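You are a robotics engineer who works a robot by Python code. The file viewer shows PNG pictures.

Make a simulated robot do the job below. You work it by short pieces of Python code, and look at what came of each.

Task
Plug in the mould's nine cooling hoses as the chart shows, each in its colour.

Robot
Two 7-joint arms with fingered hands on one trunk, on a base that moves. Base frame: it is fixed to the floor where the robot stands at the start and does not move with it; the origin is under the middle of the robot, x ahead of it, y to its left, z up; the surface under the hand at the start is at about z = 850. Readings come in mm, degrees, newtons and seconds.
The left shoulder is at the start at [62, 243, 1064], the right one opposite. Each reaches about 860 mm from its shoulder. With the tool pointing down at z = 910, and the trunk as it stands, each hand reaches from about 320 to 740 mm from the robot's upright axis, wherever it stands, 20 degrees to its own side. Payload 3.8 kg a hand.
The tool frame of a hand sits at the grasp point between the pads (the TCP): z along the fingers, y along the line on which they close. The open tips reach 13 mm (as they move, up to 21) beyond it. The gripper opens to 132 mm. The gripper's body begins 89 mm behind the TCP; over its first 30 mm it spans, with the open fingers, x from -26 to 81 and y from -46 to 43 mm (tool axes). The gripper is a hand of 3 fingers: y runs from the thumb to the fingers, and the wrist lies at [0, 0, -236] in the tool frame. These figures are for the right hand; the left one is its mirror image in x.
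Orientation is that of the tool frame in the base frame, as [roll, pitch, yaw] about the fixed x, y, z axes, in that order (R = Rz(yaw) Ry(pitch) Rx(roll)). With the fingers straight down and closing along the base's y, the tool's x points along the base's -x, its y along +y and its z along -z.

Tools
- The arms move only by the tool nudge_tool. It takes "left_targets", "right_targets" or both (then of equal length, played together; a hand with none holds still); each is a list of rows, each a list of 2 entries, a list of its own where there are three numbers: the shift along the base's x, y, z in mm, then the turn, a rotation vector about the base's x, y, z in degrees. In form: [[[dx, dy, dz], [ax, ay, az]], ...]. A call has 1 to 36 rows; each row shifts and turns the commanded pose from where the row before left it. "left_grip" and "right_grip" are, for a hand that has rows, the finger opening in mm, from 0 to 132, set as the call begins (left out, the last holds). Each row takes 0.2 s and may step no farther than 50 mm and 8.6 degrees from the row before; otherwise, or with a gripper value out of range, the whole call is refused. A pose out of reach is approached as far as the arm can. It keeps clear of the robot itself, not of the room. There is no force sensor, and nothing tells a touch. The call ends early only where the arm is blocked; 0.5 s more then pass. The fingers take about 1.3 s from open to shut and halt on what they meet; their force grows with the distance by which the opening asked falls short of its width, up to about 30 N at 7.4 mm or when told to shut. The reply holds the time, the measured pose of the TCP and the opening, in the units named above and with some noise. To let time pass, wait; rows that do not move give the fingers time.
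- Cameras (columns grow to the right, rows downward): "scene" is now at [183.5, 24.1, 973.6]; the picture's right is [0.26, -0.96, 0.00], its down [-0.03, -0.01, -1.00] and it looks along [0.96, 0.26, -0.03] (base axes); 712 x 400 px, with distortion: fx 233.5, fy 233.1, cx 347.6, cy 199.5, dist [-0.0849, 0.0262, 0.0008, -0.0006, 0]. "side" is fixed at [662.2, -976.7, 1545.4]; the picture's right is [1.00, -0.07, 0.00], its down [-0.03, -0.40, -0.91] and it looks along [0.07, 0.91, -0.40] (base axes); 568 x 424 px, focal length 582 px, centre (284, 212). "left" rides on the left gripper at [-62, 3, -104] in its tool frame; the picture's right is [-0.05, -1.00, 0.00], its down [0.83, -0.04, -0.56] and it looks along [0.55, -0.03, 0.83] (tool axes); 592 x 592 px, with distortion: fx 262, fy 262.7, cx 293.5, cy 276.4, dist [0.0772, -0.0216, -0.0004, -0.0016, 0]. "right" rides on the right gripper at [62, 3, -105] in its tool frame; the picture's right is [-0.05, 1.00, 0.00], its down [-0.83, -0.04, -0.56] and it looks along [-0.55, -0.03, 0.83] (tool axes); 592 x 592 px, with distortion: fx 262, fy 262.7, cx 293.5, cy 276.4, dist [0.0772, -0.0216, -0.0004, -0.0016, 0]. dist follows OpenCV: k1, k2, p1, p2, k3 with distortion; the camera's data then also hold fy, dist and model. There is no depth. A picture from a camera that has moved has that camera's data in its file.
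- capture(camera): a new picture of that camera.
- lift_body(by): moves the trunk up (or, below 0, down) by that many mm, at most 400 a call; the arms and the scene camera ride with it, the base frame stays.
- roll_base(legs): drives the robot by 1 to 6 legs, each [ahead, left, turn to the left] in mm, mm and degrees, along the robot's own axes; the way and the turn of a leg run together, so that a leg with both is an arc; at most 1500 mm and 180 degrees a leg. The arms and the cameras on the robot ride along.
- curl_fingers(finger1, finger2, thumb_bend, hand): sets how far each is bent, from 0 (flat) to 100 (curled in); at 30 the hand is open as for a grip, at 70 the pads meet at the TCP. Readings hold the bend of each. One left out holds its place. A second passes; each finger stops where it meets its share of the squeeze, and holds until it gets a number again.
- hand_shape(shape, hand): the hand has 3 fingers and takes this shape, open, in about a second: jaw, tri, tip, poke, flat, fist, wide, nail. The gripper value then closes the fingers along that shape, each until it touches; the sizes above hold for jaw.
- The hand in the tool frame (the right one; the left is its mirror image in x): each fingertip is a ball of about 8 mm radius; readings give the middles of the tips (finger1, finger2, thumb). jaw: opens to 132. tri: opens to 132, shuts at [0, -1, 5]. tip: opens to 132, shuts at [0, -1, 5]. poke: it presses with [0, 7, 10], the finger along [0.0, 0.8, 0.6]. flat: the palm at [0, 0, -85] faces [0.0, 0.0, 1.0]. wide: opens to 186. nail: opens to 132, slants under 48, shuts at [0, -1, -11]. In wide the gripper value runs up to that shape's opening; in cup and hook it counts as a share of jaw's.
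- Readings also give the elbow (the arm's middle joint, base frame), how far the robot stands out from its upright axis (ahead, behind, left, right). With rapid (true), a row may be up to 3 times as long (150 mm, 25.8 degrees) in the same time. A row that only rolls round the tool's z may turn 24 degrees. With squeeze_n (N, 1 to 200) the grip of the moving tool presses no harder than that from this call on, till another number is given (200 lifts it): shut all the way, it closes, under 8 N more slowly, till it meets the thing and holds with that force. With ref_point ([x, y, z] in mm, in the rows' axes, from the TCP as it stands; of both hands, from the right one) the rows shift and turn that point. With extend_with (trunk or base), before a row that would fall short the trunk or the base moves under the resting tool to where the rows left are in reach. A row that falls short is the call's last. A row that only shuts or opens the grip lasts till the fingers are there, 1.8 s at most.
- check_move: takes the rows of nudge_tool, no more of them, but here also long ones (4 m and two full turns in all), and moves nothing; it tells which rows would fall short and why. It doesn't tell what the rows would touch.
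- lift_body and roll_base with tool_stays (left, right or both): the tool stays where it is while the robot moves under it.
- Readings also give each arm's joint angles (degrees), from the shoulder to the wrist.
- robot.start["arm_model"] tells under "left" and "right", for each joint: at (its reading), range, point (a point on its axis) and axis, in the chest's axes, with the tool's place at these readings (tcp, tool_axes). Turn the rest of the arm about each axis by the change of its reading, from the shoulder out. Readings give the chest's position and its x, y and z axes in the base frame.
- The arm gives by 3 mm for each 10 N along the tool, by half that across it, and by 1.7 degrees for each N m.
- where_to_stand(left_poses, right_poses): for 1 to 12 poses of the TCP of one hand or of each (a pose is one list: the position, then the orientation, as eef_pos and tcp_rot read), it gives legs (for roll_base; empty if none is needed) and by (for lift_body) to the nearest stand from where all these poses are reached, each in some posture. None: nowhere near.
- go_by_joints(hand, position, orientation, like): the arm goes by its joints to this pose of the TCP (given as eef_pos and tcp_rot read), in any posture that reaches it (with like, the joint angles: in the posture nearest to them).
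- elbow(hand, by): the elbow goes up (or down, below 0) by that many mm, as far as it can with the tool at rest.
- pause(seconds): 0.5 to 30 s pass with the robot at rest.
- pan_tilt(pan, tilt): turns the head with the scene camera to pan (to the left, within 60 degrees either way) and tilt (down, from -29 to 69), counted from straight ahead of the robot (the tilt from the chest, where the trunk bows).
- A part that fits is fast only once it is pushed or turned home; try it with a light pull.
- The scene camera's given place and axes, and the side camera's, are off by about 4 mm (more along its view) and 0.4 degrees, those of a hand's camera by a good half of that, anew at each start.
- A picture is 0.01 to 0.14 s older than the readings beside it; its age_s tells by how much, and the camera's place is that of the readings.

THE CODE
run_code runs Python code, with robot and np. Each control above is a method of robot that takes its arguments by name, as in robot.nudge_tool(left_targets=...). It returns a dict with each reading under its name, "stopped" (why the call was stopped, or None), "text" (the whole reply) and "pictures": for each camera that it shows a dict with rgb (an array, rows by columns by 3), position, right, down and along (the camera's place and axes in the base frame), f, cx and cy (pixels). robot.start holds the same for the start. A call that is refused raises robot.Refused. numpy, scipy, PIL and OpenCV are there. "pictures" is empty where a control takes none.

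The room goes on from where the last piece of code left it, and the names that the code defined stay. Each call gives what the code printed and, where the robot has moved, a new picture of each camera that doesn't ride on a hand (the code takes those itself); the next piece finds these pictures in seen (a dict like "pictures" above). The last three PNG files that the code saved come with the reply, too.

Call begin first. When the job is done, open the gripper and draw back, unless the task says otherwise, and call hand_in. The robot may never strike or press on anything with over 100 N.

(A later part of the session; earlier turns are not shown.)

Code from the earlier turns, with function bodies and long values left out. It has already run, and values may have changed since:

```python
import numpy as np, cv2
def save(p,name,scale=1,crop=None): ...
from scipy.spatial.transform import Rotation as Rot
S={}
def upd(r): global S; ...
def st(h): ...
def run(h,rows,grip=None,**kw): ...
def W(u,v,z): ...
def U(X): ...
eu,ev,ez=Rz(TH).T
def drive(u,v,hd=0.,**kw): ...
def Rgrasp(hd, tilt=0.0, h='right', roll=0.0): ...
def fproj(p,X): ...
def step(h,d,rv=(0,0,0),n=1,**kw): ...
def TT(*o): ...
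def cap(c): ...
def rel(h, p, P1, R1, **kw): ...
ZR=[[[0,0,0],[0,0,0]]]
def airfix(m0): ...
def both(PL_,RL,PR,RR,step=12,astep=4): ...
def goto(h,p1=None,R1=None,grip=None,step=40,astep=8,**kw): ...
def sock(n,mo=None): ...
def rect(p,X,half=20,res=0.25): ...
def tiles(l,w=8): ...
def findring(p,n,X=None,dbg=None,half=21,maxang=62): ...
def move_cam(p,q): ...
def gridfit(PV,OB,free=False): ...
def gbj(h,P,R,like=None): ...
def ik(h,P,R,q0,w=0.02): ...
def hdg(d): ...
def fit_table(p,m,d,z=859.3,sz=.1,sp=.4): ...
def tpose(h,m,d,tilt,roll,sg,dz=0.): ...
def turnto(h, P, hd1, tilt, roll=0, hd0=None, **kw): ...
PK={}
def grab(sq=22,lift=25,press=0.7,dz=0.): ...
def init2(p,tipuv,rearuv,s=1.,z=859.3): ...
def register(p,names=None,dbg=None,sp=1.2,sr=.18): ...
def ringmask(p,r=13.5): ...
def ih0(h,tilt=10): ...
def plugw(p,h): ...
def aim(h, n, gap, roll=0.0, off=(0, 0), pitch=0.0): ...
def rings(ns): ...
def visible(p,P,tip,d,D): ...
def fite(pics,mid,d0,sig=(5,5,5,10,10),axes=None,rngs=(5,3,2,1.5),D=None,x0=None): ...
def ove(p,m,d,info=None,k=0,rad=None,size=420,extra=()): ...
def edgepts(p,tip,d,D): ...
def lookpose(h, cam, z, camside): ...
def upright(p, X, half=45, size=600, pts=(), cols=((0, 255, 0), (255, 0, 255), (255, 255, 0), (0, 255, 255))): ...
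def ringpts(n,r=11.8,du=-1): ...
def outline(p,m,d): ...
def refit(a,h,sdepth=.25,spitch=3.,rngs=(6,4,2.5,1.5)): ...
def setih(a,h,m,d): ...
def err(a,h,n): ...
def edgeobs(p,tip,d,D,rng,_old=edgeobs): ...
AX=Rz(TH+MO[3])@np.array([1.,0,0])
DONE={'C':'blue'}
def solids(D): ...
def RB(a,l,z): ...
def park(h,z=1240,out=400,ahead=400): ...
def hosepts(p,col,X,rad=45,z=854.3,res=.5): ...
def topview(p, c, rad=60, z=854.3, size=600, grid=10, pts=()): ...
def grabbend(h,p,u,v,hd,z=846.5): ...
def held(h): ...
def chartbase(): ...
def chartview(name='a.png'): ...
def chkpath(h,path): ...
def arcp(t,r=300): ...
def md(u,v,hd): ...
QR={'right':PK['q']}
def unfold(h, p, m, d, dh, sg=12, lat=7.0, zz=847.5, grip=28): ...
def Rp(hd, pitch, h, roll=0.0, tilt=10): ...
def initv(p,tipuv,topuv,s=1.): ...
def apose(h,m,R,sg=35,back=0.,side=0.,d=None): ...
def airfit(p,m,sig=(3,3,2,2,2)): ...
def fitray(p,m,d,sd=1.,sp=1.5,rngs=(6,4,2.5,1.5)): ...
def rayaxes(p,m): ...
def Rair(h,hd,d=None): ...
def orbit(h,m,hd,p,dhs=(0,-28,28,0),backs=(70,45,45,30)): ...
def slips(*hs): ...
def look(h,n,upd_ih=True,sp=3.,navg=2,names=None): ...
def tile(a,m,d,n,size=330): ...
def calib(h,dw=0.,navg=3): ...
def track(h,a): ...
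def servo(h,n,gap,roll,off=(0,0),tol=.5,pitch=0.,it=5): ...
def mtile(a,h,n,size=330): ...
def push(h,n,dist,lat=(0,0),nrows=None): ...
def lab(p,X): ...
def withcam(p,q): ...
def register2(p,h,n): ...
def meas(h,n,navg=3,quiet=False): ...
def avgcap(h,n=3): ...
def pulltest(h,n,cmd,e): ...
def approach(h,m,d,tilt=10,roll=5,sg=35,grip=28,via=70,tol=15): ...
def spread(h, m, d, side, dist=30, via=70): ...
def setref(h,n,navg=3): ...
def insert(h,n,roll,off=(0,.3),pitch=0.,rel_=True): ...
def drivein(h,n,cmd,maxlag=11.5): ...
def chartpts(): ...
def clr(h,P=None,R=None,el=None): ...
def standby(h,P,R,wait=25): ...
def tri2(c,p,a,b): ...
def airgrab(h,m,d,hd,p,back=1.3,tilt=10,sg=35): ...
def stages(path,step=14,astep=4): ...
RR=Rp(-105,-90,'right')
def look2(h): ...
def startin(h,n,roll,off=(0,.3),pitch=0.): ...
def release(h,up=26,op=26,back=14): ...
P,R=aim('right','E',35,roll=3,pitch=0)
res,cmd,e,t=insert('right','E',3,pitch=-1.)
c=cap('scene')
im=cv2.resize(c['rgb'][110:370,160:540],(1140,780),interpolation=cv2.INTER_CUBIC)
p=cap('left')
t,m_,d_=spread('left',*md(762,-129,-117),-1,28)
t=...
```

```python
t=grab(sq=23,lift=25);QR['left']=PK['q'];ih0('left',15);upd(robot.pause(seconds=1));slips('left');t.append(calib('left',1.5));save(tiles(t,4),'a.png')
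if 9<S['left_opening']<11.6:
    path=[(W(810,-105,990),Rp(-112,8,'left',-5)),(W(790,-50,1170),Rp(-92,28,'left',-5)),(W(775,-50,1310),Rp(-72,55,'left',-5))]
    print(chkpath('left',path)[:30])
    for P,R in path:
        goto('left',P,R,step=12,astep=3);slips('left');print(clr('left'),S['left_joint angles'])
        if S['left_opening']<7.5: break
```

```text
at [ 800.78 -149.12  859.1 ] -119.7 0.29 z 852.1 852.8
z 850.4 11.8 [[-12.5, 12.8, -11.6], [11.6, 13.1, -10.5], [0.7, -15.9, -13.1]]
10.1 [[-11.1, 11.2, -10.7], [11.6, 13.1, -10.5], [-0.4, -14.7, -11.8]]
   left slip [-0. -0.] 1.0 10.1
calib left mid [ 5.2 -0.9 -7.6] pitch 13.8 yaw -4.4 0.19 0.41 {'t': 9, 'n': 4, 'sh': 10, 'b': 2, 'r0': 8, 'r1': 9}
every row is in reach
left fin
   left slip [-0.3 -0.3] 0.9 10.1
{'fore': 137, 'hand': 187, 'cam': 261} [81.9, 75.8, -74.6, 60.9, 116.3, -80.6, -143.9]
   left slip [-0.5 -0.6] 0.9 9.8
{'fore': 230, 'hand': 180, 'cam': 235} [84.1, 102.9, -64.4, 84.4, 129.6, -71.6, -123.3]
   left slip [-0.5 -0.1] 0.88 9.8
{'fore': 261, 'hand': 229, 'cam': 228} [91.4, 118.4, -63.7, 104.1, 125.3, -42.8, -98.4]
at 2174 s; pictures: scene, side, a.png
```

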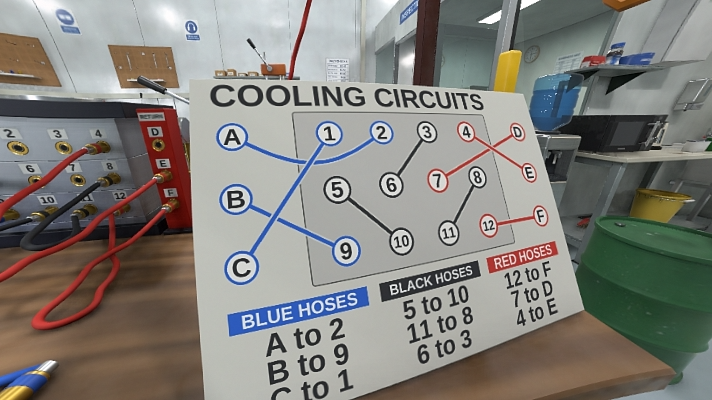

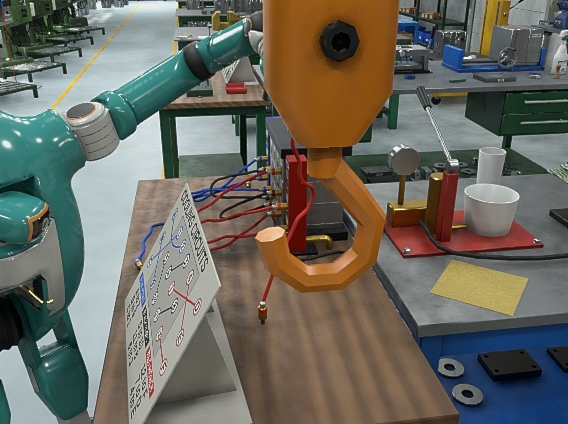

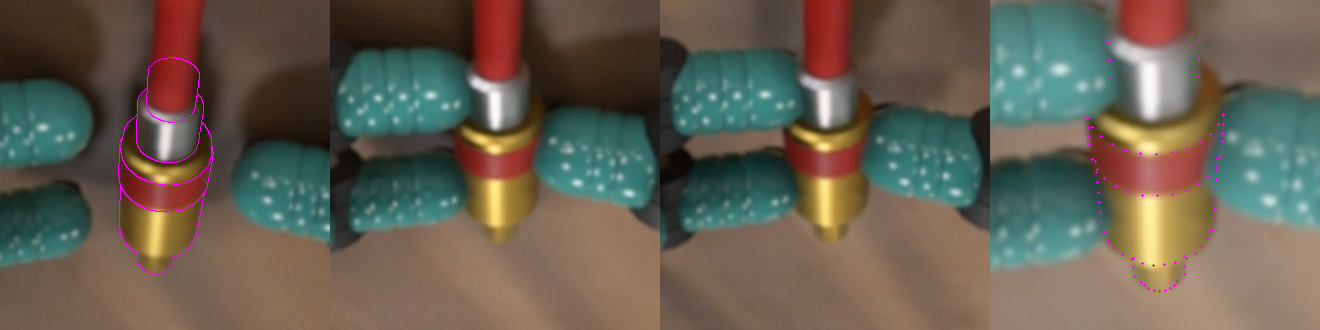

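```python
path=[(W(775,0,1430),Rp(-66,68,'left',-5)),(W(750,130,1510),Rp(-60,72,'left',-5)),(W(700,235,1535),Rp(-55,73,'left',-5))]
print(chkpath('left',path)[:30])
for P,R in path:
    goto('left',P,R,step=10,astep=3);slips('left')
upd(robot.pause(seconds=2))
drive(150,180,-28,tool_stays='left');st('left')
goto('left',W(630,400,1540),Rp(-40,75,'left',-5),step=10,astep=3)
drive(148,340,0,tool_stays='left');st('left');print(clr('right'))
goto('left',W(630,640,1530),Rp(-30,75,'left',-5),step=10,astep=3)
drive(142,592,0,tool_stays='left');goto('left',W(640,645,1525),Rp(-30,75,'left',-5),step=5);st('left');slips('left')
upd(robot.pan_tilt(pan=5,tilt=18))
```

```text
every row is in reach
left fin
   left slip [-0.8  0. ] 0.83 9.8
   left slip [-1.2  0.3] 0.82 9.8
   left slip [-1.5  0.4] 0.83 9.8
base (array([151.95, 183.57]), -27.8) [479.0, 280.0, 588.0, 579.0]
left t 2193.6 [ 681.   295.5 1535.6] [170.6 -83.1 -45.4] open 9.8 J [111.9  98.6 -48.1  92.2 115.1 -55.3 -84.2] elb [ 433.1  635.2 1333.9]
base (array([148.2 , 342.91]), 0.09999999999999964) [508.0, 280.0, 510.0, 580.0]
left t 2205.6 [ 594.5  450.8 1537.5] [166.  -84.7 -26.3] open 9.8 J [125.5  73.6 -59.8  96.6  97.4 -43.7 -60.8] elb [ 287.8  806.  1381.4]
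{'fore': 343, 'hand': 183, 'cam': 286}
base (array([143.55, 591.53]), 0.0) [508.0, 280.0, 493.0, 580.0]
left t 2218.2 [ 586.3  695.7 1524.5] [166.2 -85.3 -16.7] open 9.8 J [124.4  70.7 -60.2 101.   78.3 -49.2 -43. ] elb [ 271.7 1044.5 1386.6]
   left slip [-0.8  0.7] 0.87 9.8
at 2220 s; pictures: scene, side
```

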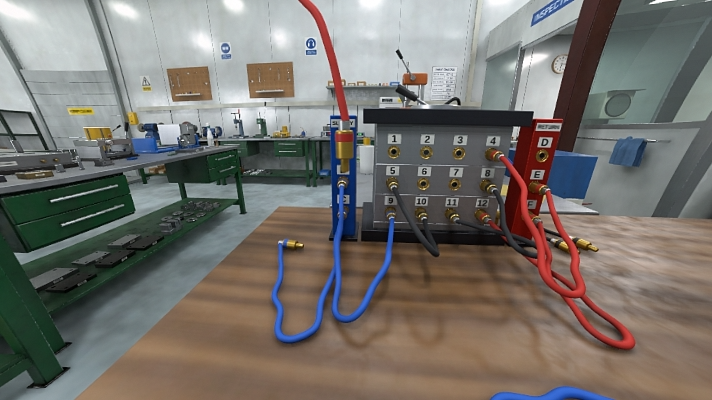

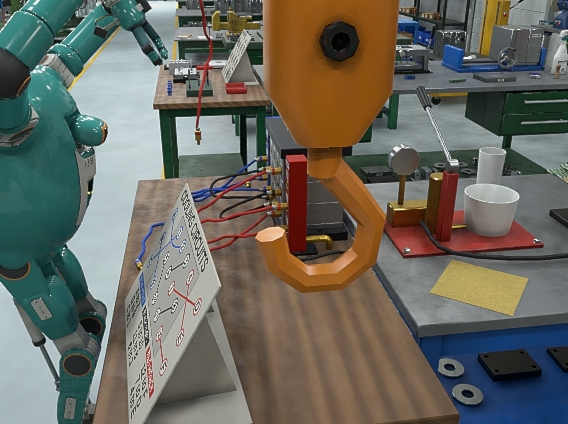

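```python
def rstandby(P,wait=16):
    goto('right',P+W(-10,-50,142)-W(0,0,0),Rp(-60,-40,'right'),step=30,grip=40)
    goto('right',P+W(-5,-20,62)-W(0,0,0),Rp(-95,-75,'right'),step=25);print(clr('right'))
    if clr('right')['fore']<70: return None,None
    goto('right',P,RR,step=20);print(clr('right'));st('right');upd(robot.pause(seconds=wait));c,p=look2('right');slips('left');return c,p
c,p=rstandby(W(540,500,1056))
```

```text
{'fore': 122, 'hand': 130, 'cam': 288}
{'fore': 95, 'hand': 114, 'cam': 266}
right t 2229.3 [ 496.9  540.2 1055.7] [-178.7  -80.2   78.2] open 39.4 J [ 42.6  79.4 -47.4 124.5 159.8 -21.    4.3] elb [ 276.3   77.5 1143.2]
   left slip [-0.9  0.8] 0.87 9.8
at 2245 s; pictures: scene, side, b.png
```

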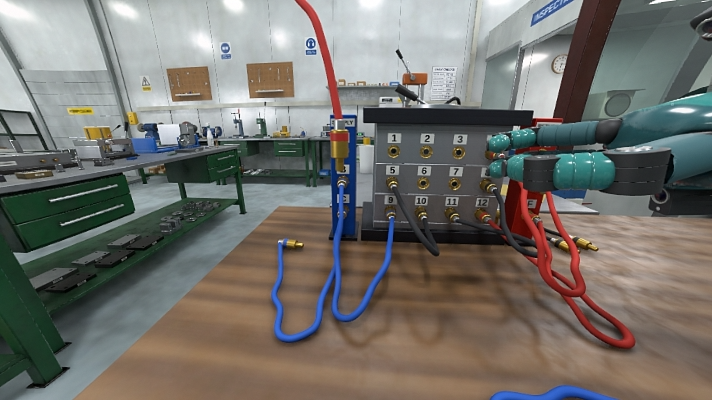

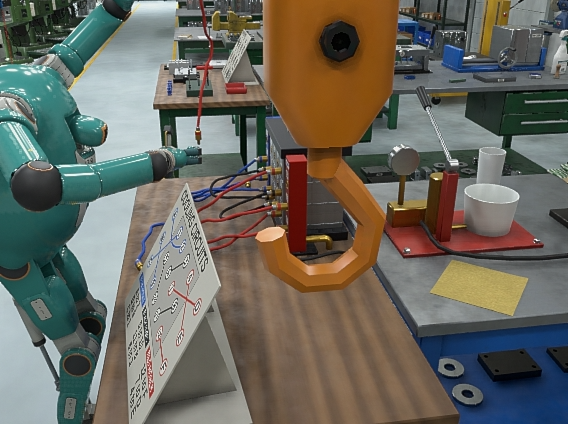

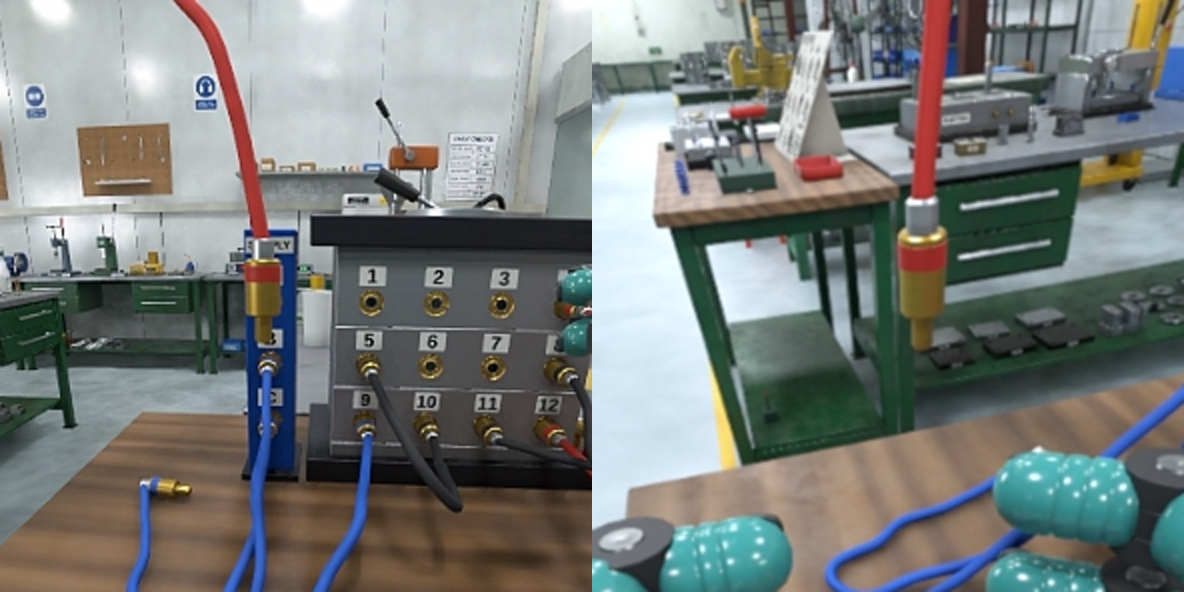

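```python
m=tri2(c,p,(263,291),(923,278))
m,d,p,t=orbit('right',m,-105,p,dhs=(0,-30,18,0));print(clr('right'))
if m is not None:
    t=t[4:]+airgrab('right',m,d,-105,p,back=0.6,tilt=9,sg=34);slips('left')
save(tiles(t,4),'a.png')
```

```text
tri [ 590.9  628.  1063.9] [0.8, 0.8]
0 70 [ 588.7  628.7 1063.6] [-0.1 -0.3] 0.41 0.44 69 True
-30 45 [ 590.9  628.8 1065. ] [-0.1 -0.5] 0.45 0.29 81 True
18 45 [ 589.9  626.1 1064.8] [0.1 0. ] 0.5 0.44 71 True
0 30 [ 589.9  627.3 1064.4] [ 0.1 -0.9] 0.48 0.31 77 True
rays [ 589.5  627.4 1064.7]
all [ 589.8  627.5 1064.2] [ 0.2 -0.8] 0.7 294
{'fore': 89, 'hand': 214, 'cam': 374}
pose err [ 2.1  0.5 -0.4]
pose err [-1.   0.2  0.7]
seen [-5.   0.7 -8.7] [-0.99 -0.01  0.14] 78
12.0 [[12.2, 12.9, -11.2], [-11.8, 13.0, -11.2], [-0.4, -16.0, -12.9]]
11.1 [[11.7, 11.6, -10.8], [-11.8, 13.0, -11.2], [-0.5, -14.7, -13.2]]
creep [-0.02  0.  ] 0.9996687932380269 11.1
   left slip [-0.9  0.8] 0.87 9.8
at 2266 s; pictures: scene, side, a.png
```

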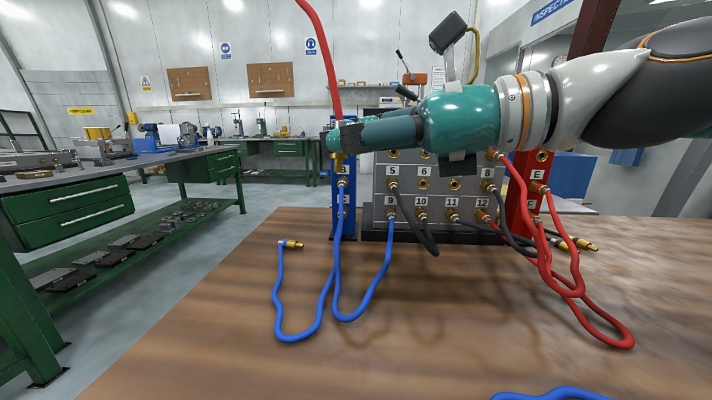

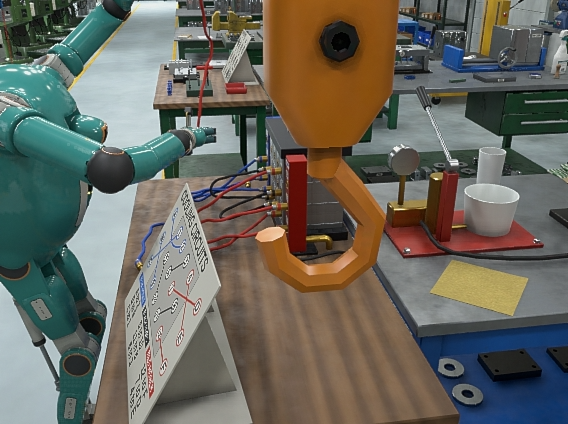

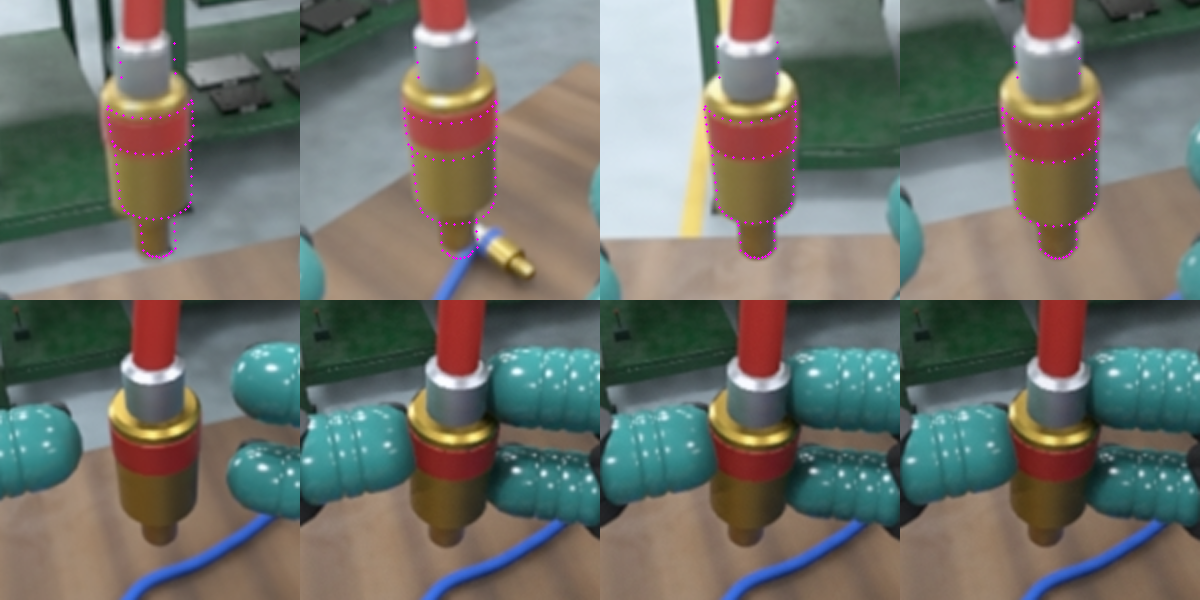

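```python
run('right',ZR,grip=30);upd(robot.pause(seconds=10));p=avgcap('right',3)
m2,d2,i=fitray(p,m,d,sd=.2);print(U(m).round(1),U(m2).round(1),i['n'])
t=airgrab('right',m2,d,-105,p,back=1.7,tilt=9,sg=34.3);slips('left')
save(tiles(t,4),'a.png')
```

```text
[ 589.8  627.5 1064.2] [ 591.4  626.9 1064.1] 78
pose err [ 1.   1.3 -0.4]
seen [-3.4 -1.3 -8.7] [-0.99  0.    0.15] 76
12.0 [[11.8, 12.7, -10.4], [-12.5, 12.5, -10.7], [-0.4, -15.8, -13.3]]
10.1 [[12.3, 11.9, -10.7], [-12.5, 12.5, -10.7], [-0.5, -16.3, -11.6]]
creep [ 0.02 -0.01] 0.9994689880219608 10.1
   left slip [-0.9  0.8] 0.87 9.8
at 2287 s; pictures: scene, side, a.png
```

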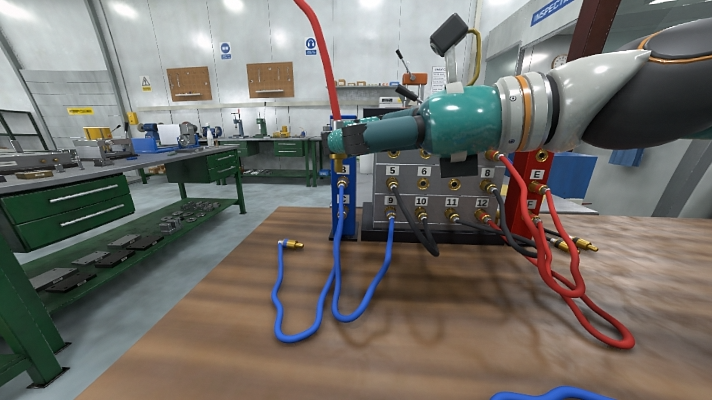

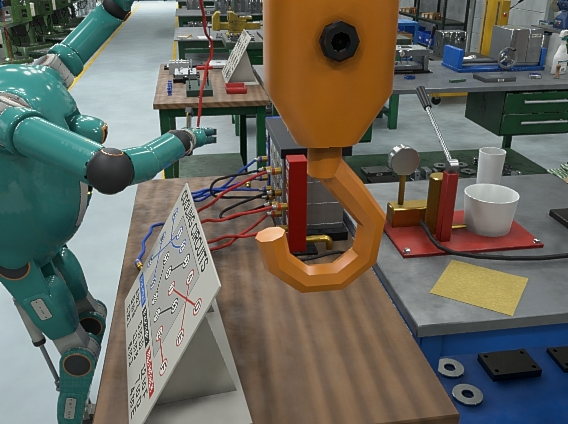

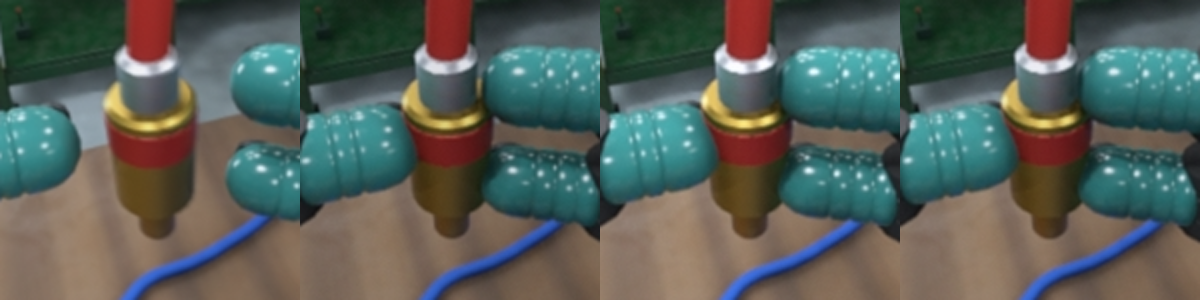

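```python
ok=stages([(W(625,720,1480),Rp(10,65,'left',-5),W(590,570,1110),Rp(-95,-65,'right')),
 (W(610,780,1370),Rp(40,45,'left',-5),W(595,490,1150),Rp(-85,-35,'right')),
 (W(605,790,1210),Rp(55,10,'left',-5),W(600,430,1180),Rp(-62,0,'right',5)),
 (W(650,610,1170),Rp(22,5,'left',-5),W(650,370,1190),Rp(-28,5,'right',5))]);print(ok,clr('right'))
if ok:
    drive(150,430,0,tool_stays='both');slips();print(clr('right'))
    ok=stages([(W(670,480,1100),Rp(10,3,'left',-15),W(680,240,1170),Rp(-25,5,'right',5))]);print(clr('right'))
    upd(robot.pan_tilt(pan=0,tilt=15));t=[calib('left',0.8)]
    P,R=aim('left','7',45,roll=-32,pitch=3.);print(U(P));goto('left',P+30*ev+50*ez,R,step=15,astep=4);goto('left',P,R,step=15);t.append(calib('left',0.));a,e,an=meas('left','7');st('left')
    save(np.hstack([cv2.resize(t[1],(592,592)),a['rgb']]),'a.png')
    c=cap('scene');save(cv2.resize(c['rgb'][40:300,210:520],(930,780),interpolation=cv2.INTER_CUBIC),'b.png')
```

```text
left slip [-0.   0.3] 0.93 9.6   right slip [ 0.8 -0.2] 0.94 10.0
   left slip [-0.5 -0.3] 0.87 9.6   right slip [1.  0.8] 0.96 9.7
   left slip [-0.5 -0.1] 0.93 9.6   right slip [0.6 0.5] 0.95 9.6
   left slip [-0.5 -0.2] 0.97 9.6   right slip [1.  0.5] 0.77 9.5
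True {'fore': 234, 'hand': 233, 'cam': 312}
base (array([151.  , 424.56]), 0.09999999999999964) [538.0, 280.0, 477.0, 372.0]
   left slip [-0.7 -0.3] 0.97 9.6   right slip [1.1 0.6] 0.78 9.5
{'fore': 214, 'hand': 231, 'cam': 309}
   left slip [-1.   0.3] 0.93 9.6   right slip [0.9 0.8] 0.77 9.5
{'fore': 197, 'hand': 134, 'cam': 191}
calib left mid [ 5.7 -0.7 -6.9] pitch 12.2 yaw -4.8 0.2 0.38 {'t': 0, 'n': 0, 'sh': 2, 'b': 1, 'r0': 8, 'r1': 9}
[715.4  424.79 967.03]
calib left mid [ 6.  -0.6 -7.1] pitch 11.3 yaw -5.2 0.18 0.37 {'t': 9, 'n': 5, 'sh': 11, 'b': 3, 'r0': 7, 'r1': 9}
  7: e=[-45.4   1.1   1.7] ang=[0.7 3.5] obs=3,6,7 sh=[ 0.6 -1.3  0.3] slip=0.0 cc=0.99 op=9.5
left t 2313.1 [677.2 483.5 967. ] [148.  -16.    7.1] open 9.5 J [ 92.1  45.7 -83.3  85.4  99.1 -44.5 -36.3] elb [ 407.2  818.4 1212.1]
at 2313 s; pictures: scene, side, a.png, b.png
```

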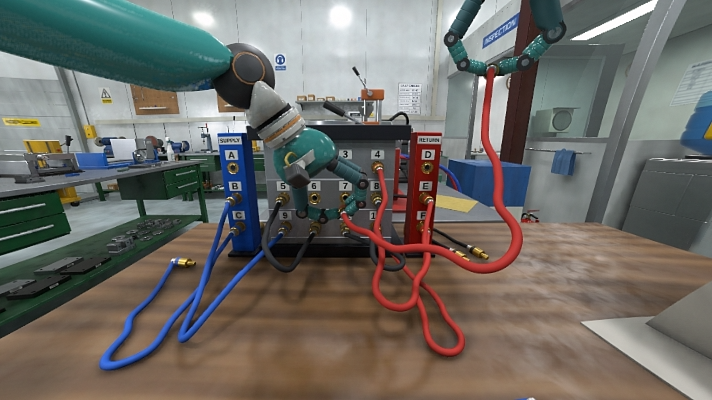

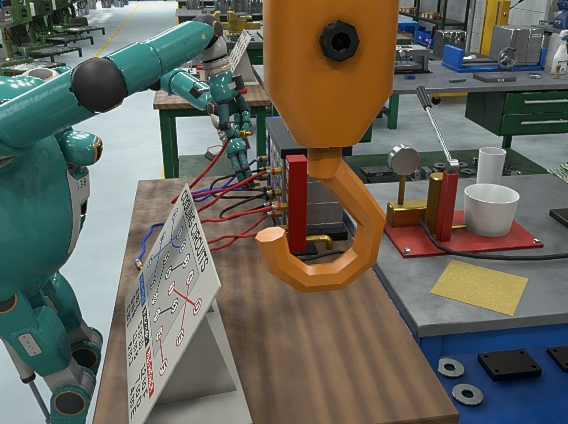

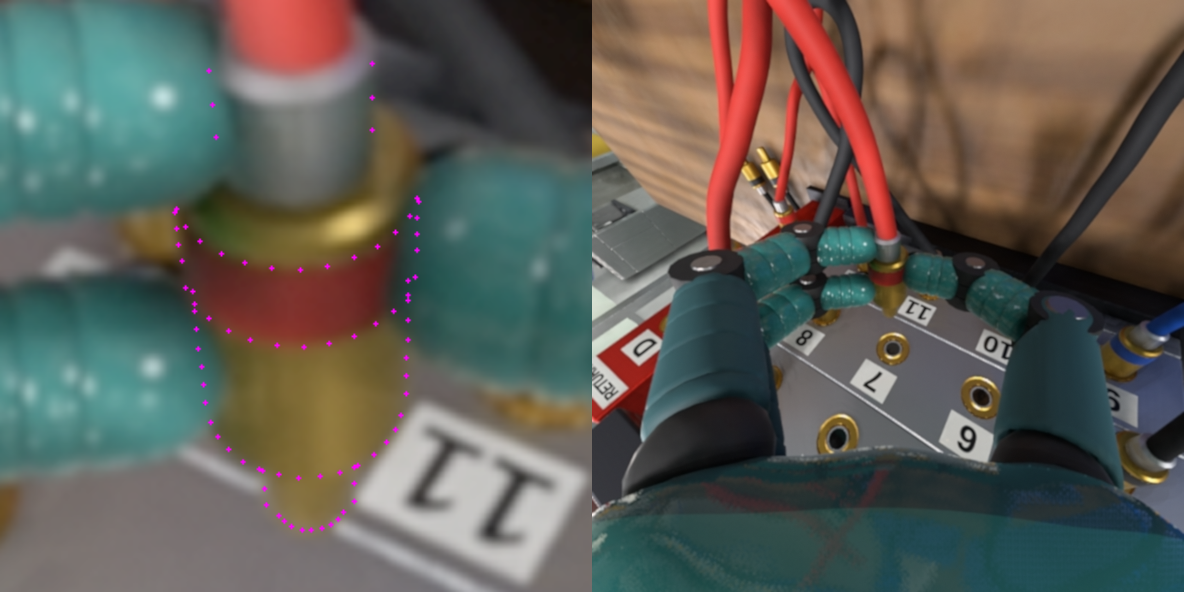

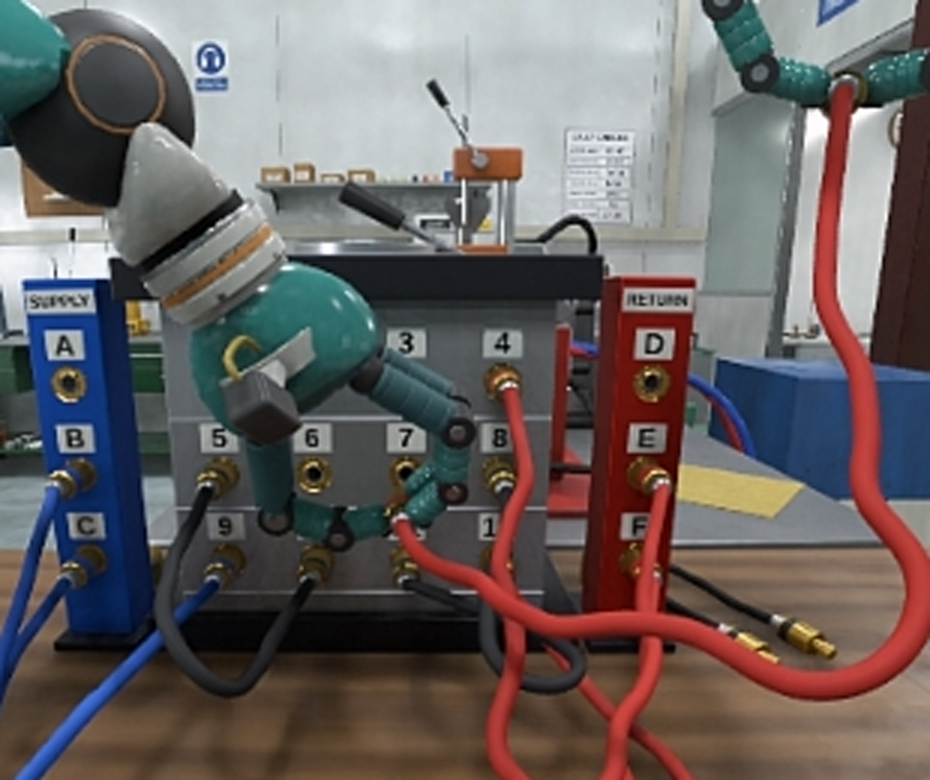

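```python
res,cmd,e,t=insert('left','7',-32,pitch=3.);print(res);slips('right')
save(tiles(t,5),'a.png')
```

```text
7: e=[-45.4   1.1   1.7] ang=[0.7 3.5] obs=3,6,7 sh=[ 0.6 -1.3  0.3] slip=0.1 cc=0.99 op=9.5
  7: e=[-12.5  -0.2   0.4] ang=[0.2 3.1] obs=D,3,6,7 sh=[ 0.5 -0.5  0.1] slip=0.1 cc=0.99 op=9.5
ref ['D', '3', '6', '7'] [ 0.58 -0.53  0.27 -0.05 -0.06 -0.03] 0.06
  7: e=[-12.4  -0.3   0.6] ang=[0.2 3.1] obs=D,3,6,7,L sh=[ 0. -0. -0.] slip=0.1 cc=0.98 op=9.5
  7: e=[-2.6 -0.2  0.5] ang=[0.2 3. ] obs=D,3,L sh=[-0.  -0.  -0.1] slip=0.2 cc=0.97 op=9.5
  7: e=[ 5.6 -0.2  0.1] ang=[0.2 3. ] obs=D,3,L sh=[-0.7 -0.5 -0.2] slip=0.3 cc=0.93 op=9.5
  7: e=[ 7.  -0.4 -0.1] ang=[0.2 3. ] obs=D,3,L sh=[-0.1  0.1  0.4] slip=0.1 cc=0.95 op=9.5
     cmd 8.4 lag 1.4
  7: e=[ 9.9 -0.1  0.1] ang=[0.3 2.9] obs=D,3 sh=[ 0.1 -0.7 -0.2] slip=0.1 cc=0.98 op=9.5
     cmd 11.9 lag 2.0
  7: e=[11.2 -0.5 -0.1] ang=[0.2 3. ] obs=D,3 sh=[0.3 0.1 0.6] slip=-0.2 cc=0.98 op=9.6
     cmd 15.4 lag 4.2
  7: e=[12.2 -0.4  0. ] ang=[0.3 2.7] obs=D,3 sh=[ 0.4 -0.7 -0.2] slip=-0.5 cc=0.94 op=9.6
     cmd 18.9 lag 6.7
  7: e=[13.5 -0.8 -0. ] ang=[0.1 2.7] obs=D,3 sh=[ 0.4 -0.3 -0.2] slip=-0.6 cc=0.95 op=9.6
     cmd 21.4 lag 7.9
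  7: e=[17.7 -0.9  0.2] ang=[0.2 2.7] obs=3 sh=[-0.1 -0.3 -0.2] slip=-0.7 cc=0.93 op=9.6
     cmd 23.9 lag 6.2
  7: e=[17.9 -1.  -0. ] ang=[0.2 2.7] obs=3 sh=[-0.1 -0.2 -0.2] slip=-0.6 cc=0.93 op=9.7
     cmd 26.4 lag 8.5
seat
  7: e=[17.   0.1  1.2] ang=[0.2 3.2] obs=3 sh=[0.1 0.2 0.2] slip=0.8 cc=0.97 op=8.5
pull test 17.9 -> 17.0 HOLDS
seat
   right slip [0.9 0.8] 0.78 9.6
at 2337 s; pictures: scene, side, a.png
```

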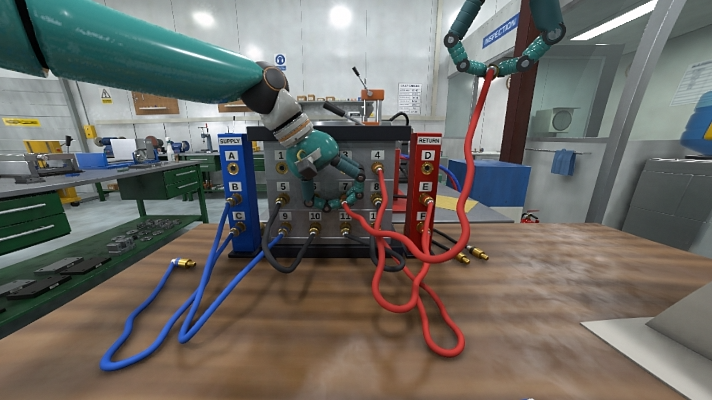

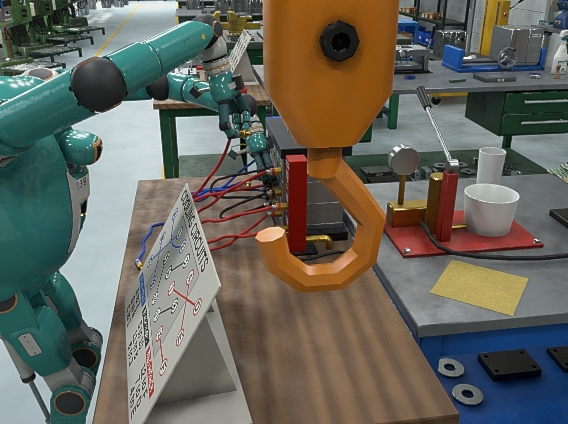

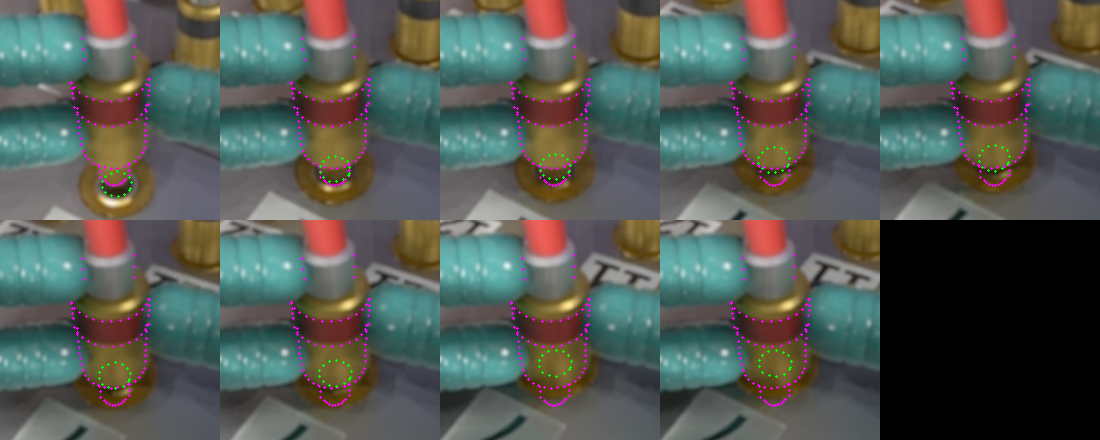

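```python
DONE['7']='red';run('left',ZR,grip=21);step('left',-10*eu+19*ev+22*ez,n=4);step('left',-35*eu+30*ev+35*ez,n=3)
goto('left',W(580,640,1230),Rp(0,0,'left',-5),step=35,grip=30)
goto('right',W(680,268,1100),Rp(-5,2,'right',5),step=15,astep=4);slips('right');print(clr('right'))
drive(150,490,0,tool_stays='right');print(clr('right'))
t0=[calib('right',1.0)]
P,R=aim('right','D',33,roll=3,pitch=0);goto('right',P,R,step=15,astep=4);print(clr('right'));t0.append(calib('right',0.))
if S['right_opening']>8:
    res,cmd,e,t=insert('right','D',3,pitch=0.);print(res,clr('right'))
    save(tiles(t,5),'a.png')
```

```text
right slip [0.9 0.9] 0.86 9.2
{'fore': 144, 'hand': 135, 'cam': 151}
base (array([146.75, 490.12]), 0.0) [556.0, 280.0, 518.0, 510.0]
{'fore': 147, 'hand': 134, 'cam': 148}
calib right mid [-4.1 -1.8 -7.8] pitch 7.4 yaw -2.5 0.43 0.4 {'t': 9, 'n': 5, 'sh': 9, 'b': 4, 'r0': 9, 'r1': 8}
{'fore': 94, 'hand': 169, 'cam': 157}
calib right mid [-4.1 -1.9 -7.8] pitch 7.5 yaw -2.8 0.29 0.44 {'t': 8, 'n': 6, 'sh': 11, 'b': 2, 'r0': 9, 'r1': 8}
  D: e=[-32.2   1.1   0.7] ang=[-0.3  0.7] obs=D,6 sh=[ 0.4 -1.4  0.1] slip=-0.0 cc=0.99 op=9.2
  D: e=[-12.9  -0.6   0.2] ang=[ 0.2 -0. ] obs=D sh=[-0.1 -0.6 -0.2] slip=0.0 cc=0.98 op=9.2
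ref ['D'] [-0.26 -0.31 -0.43 -0.    0.01 -0.  ] 0.0
  D: e=[-12.8  -0.6   0.1] ang=[ 0.2 -0. ] obs=D,L sh=[ 0. -0.  0.] slip=0.0 cc=0.98 op=9.2
  D: e=[-3.2  0.2  0.6] ang=[-0.4 -0. ] obs=D,L sh=[ 0.1 -0.1  0.6] slip=0.3 cc=0.59 op=9.2
  D: e=[4.9 0.2 0.5] ang=[-0.5  0.1] obs=L sh=[ 0.1 -0.6  0. ] slip=-0.5 cc=0.95 op=9.3
  D: e=[6.6 0.1 0.8] ang=[-0.4 -0.2] obs=L sh=[0.3 0.7 1.1] slip=-0.5 cc=0.82 op=8.9
     cmd 7.8 lag 1.2
  D: e=[9.9 0.1 0.5] ang=[-0.5  0.1] obs=L sh=[ 0.3 -0.   0.5] slip=-0.7 cc=0.83 op=9.3
     cmd 11.3 lag 1.4
  D: e=[10.9  0.1  0.8] ang=[-0.1 -0.2] obs=L sh=[-0.2 -0.6 -0.4] slip=-1.3 cc=0.92 op=9.2
     cmd 14.8 lag 3.9
  D: e=[13.   0.2  0.6] ang=[-0.1 -0.3] obs=L sh=[-0.1  0.3 -0. ] slip=-1.5 cc=0.81 op=9.3
     cmd 18.3 lag 5.3
  D: e=[14.3  0.3  0.4] ang=[ 0.2 -0. ] obs= sh=[0. 0. 0.] slip=-1.8 cc=0.93 op=9.3
     cmd 20.8 lag 6.5
  D: e=[15.   0.2  0.6] ang=[0.6 0.3] obs= sh=[0. 0. 0.] slip=-1.7 cc=0.90 op=9.3
     cmd 23.3 lag 8.3
seat
  D: e=[13.7  0.2  1.8] ang=[0.1 0.3] obs=L sh=[0.1 0.4 0.2] slip=-0.2 cc=0.87 op=9.4
pull test 15.0 -> 13.7 HOLDS
seat {'fore': 95, 'hand': 205, 'cam': 185}
at 2373 s; pictures: scene, side, a.png
```

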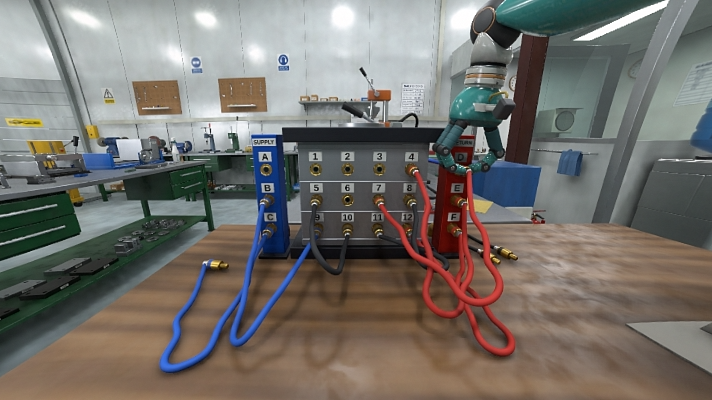

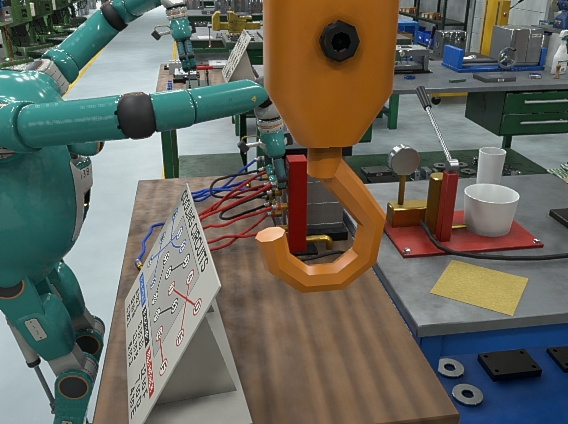

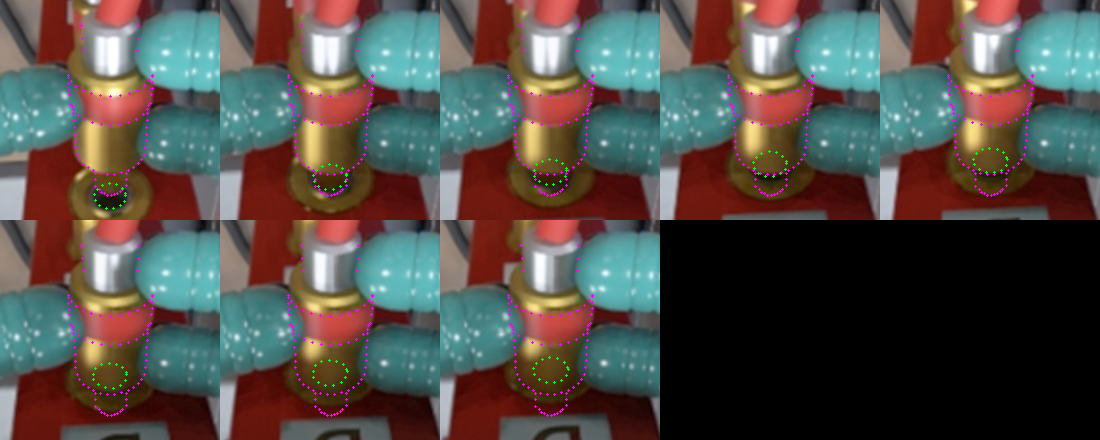

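```python
h='right';a=avgcap(h);m,d=plugw(a,h);R1=Rot.from_rotvec(ev*np.radians(-3)).as_matrix();P1=m+R1@(a['tp']-m);rel(h,a,P1,R1@a['tR'],step=5)
a,e,an=meas(h,'D');t=[mtile(a,h,'D',300)];cmd=e[0]
for k in range(4):
    a,e,an=push(h,'D',2.6);cmd+=2.6;print('   lag',round(cmd-e[0],1),U(a['tp']).round(1));t.append(mtile(a,h,'D',300))
a,e1,an=push(h,'D',-(cmd-e[0])-6);print('pulled',U(a['tp']).round(1));t.append(mtile(a,h,'D',300));step(h,AX*5)
save(tiles(t,3),'a.png')
```

```text
D: e=[14.1  0.1  1.8] ang=[-0.4  2.6] obs=L sh=[0.1 0.3 0.3] slip=0.1 cc=0.90 op=9.3
  D: e=[14.4 -0.8  0.7] ang=[-0.4  2.4] obs= sh=[0. 0. 0.] slip=-0.5 cc=0.88 op=9.3
   lag 2.3 [ 776.4  275.6 1026.6]
  D: e=[14.8 -0.9  0.8] ang=[-0.3  2.4] obs= sh=[0. 0. 0.] slip=-0.9 cc=0.92 op=9.3
   lag 4.5 [ 776.8  275.6 1026.8]
  D: e=[15.8 -0.1  2.1] ang=[-0.1  2.6] obs=L sh=[ 0.4 -0.3  0.8] slip=-1.6 cc=0.90 op=9.4
   lag 6.1 [ 777.8  276.3 1028. ]
  D: e=[15.8 -0.1  2.6] ang=[-0.   2.7] obs=L sh=[0.3 0.1 1.1] slip=-1.7 cc=0.85 op=9.2
   lag 8.7 [ 777.8  276.2 1028.3]
  D: e=[14.2 -0.6  2.7] ang=[-0.5  2.9] obs=L sh=[ 0.3 -0.2  0.9] slip=1.9 cc=0.80 op=9.2
pulled [ 776.2  276.  1028.4]
at 2384 s; pictures: scene, side, a.png
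```

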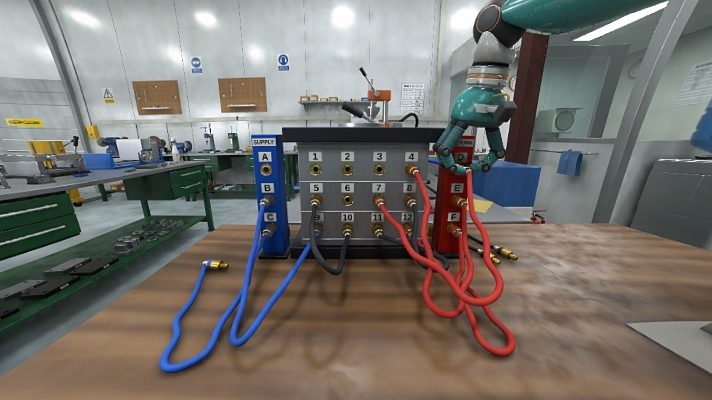

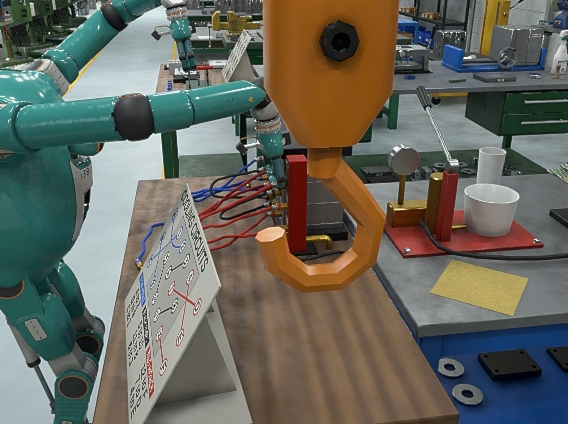

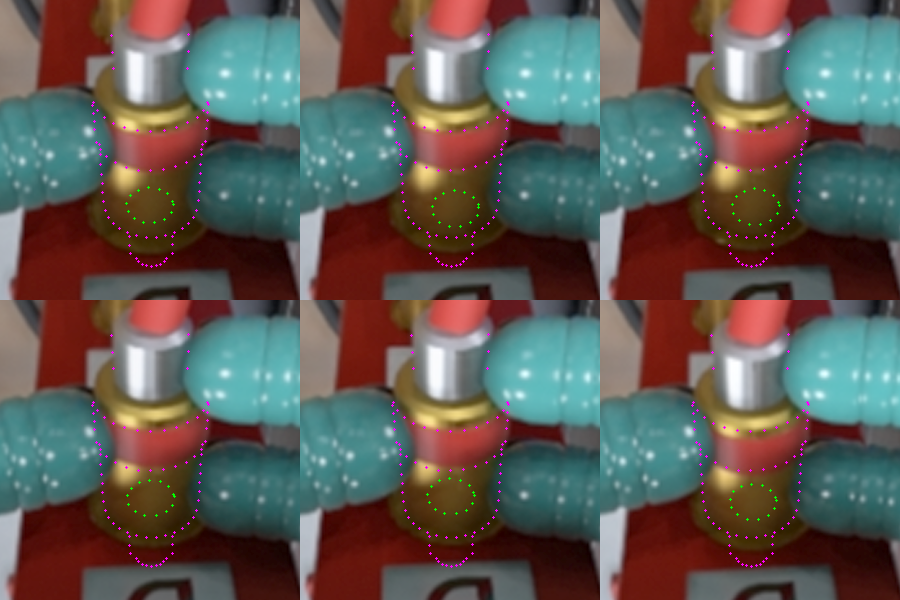

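```python
DONE['D']='red';release('right');step('right',[0,0,70],n=3);print(clr('right'))
both(RB(380,330,1300),Rgrasp(0,30,'left'),RB(380,-330,1330),Rgrasp(0,30,'right'),step=35,astep=7);print(clr('right'))
drive(140,120,0);upd(robot.pan_tilt(pan=20,tilt=15));c=avgcap('scene') if False else cap('scene')
uv=fproj(c,np.array([sock('E')]))[0];print(uv);x,y=int(uv[0]),int(uv[1]);save(cv2.resize(c['rgb'][y-70:y+70,x-130:x+70],(1200,840),interpolation=cv2.INTER_CUBIC),'a.png')
drive(152,140,-55);upd(robot.pan_tilt(pan=55,tilt=20));print(clr('right'),clr('left'))
goto('left',W(720,130,1200),Rgrasp(0,10,'left'),step=30,grip=30);print(clr('left'));st('left')
goto('left',W(770,140,1030),Rgrasp(18,5,'left'),step=25);print(clr('left'));st('left')
p=cap('left');save(np.hstack([topview(p,(820,150),130,854,592,20),p['rgb']]),'b.png')
```

```text
{'fore': 165, 'hand': 188, 'cam': 197}
{'fore': 336, 'hand': 185, 'cam': 285}
base (array([138.7 , 122.45]), -0.5) [395.0, 280.0, 591.0, 581.0]
[365.86 196.8 ]
base (array([153.9 , 136.45]), -54.900000000000006) [395.0, 280.0, 592.0, 580.0]
{'fore': 644, 'hand': 501, 'cam': 592} {'fore': 278, 'hand': 161, 'cam': 219}
{'fore': 263, 'hand': 142, 'cam': 174}
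left t 2405.6 [ 706.9  189.8 1204.2] [179.3 -10.5   4.8] open 28.8 J [ 112.9  107.8  -76.6  108.2  106.2 -109.2   -9.6] elb [ 588.5  451.8 1317.8]
{'fore': 188, 'hand': 152, 'cam': 116}
left t 2408.3 [ 752.6  202.2 1030.2] [180.   -4.9  22.6] open 28.8 J [ 92.4 108.7 -88.5 107.8 100.9 -82.9   0.1] elb [ 591.9  457.5 1295.2]
at 2408 s; pictures: scene, side, a.png, b.png
```

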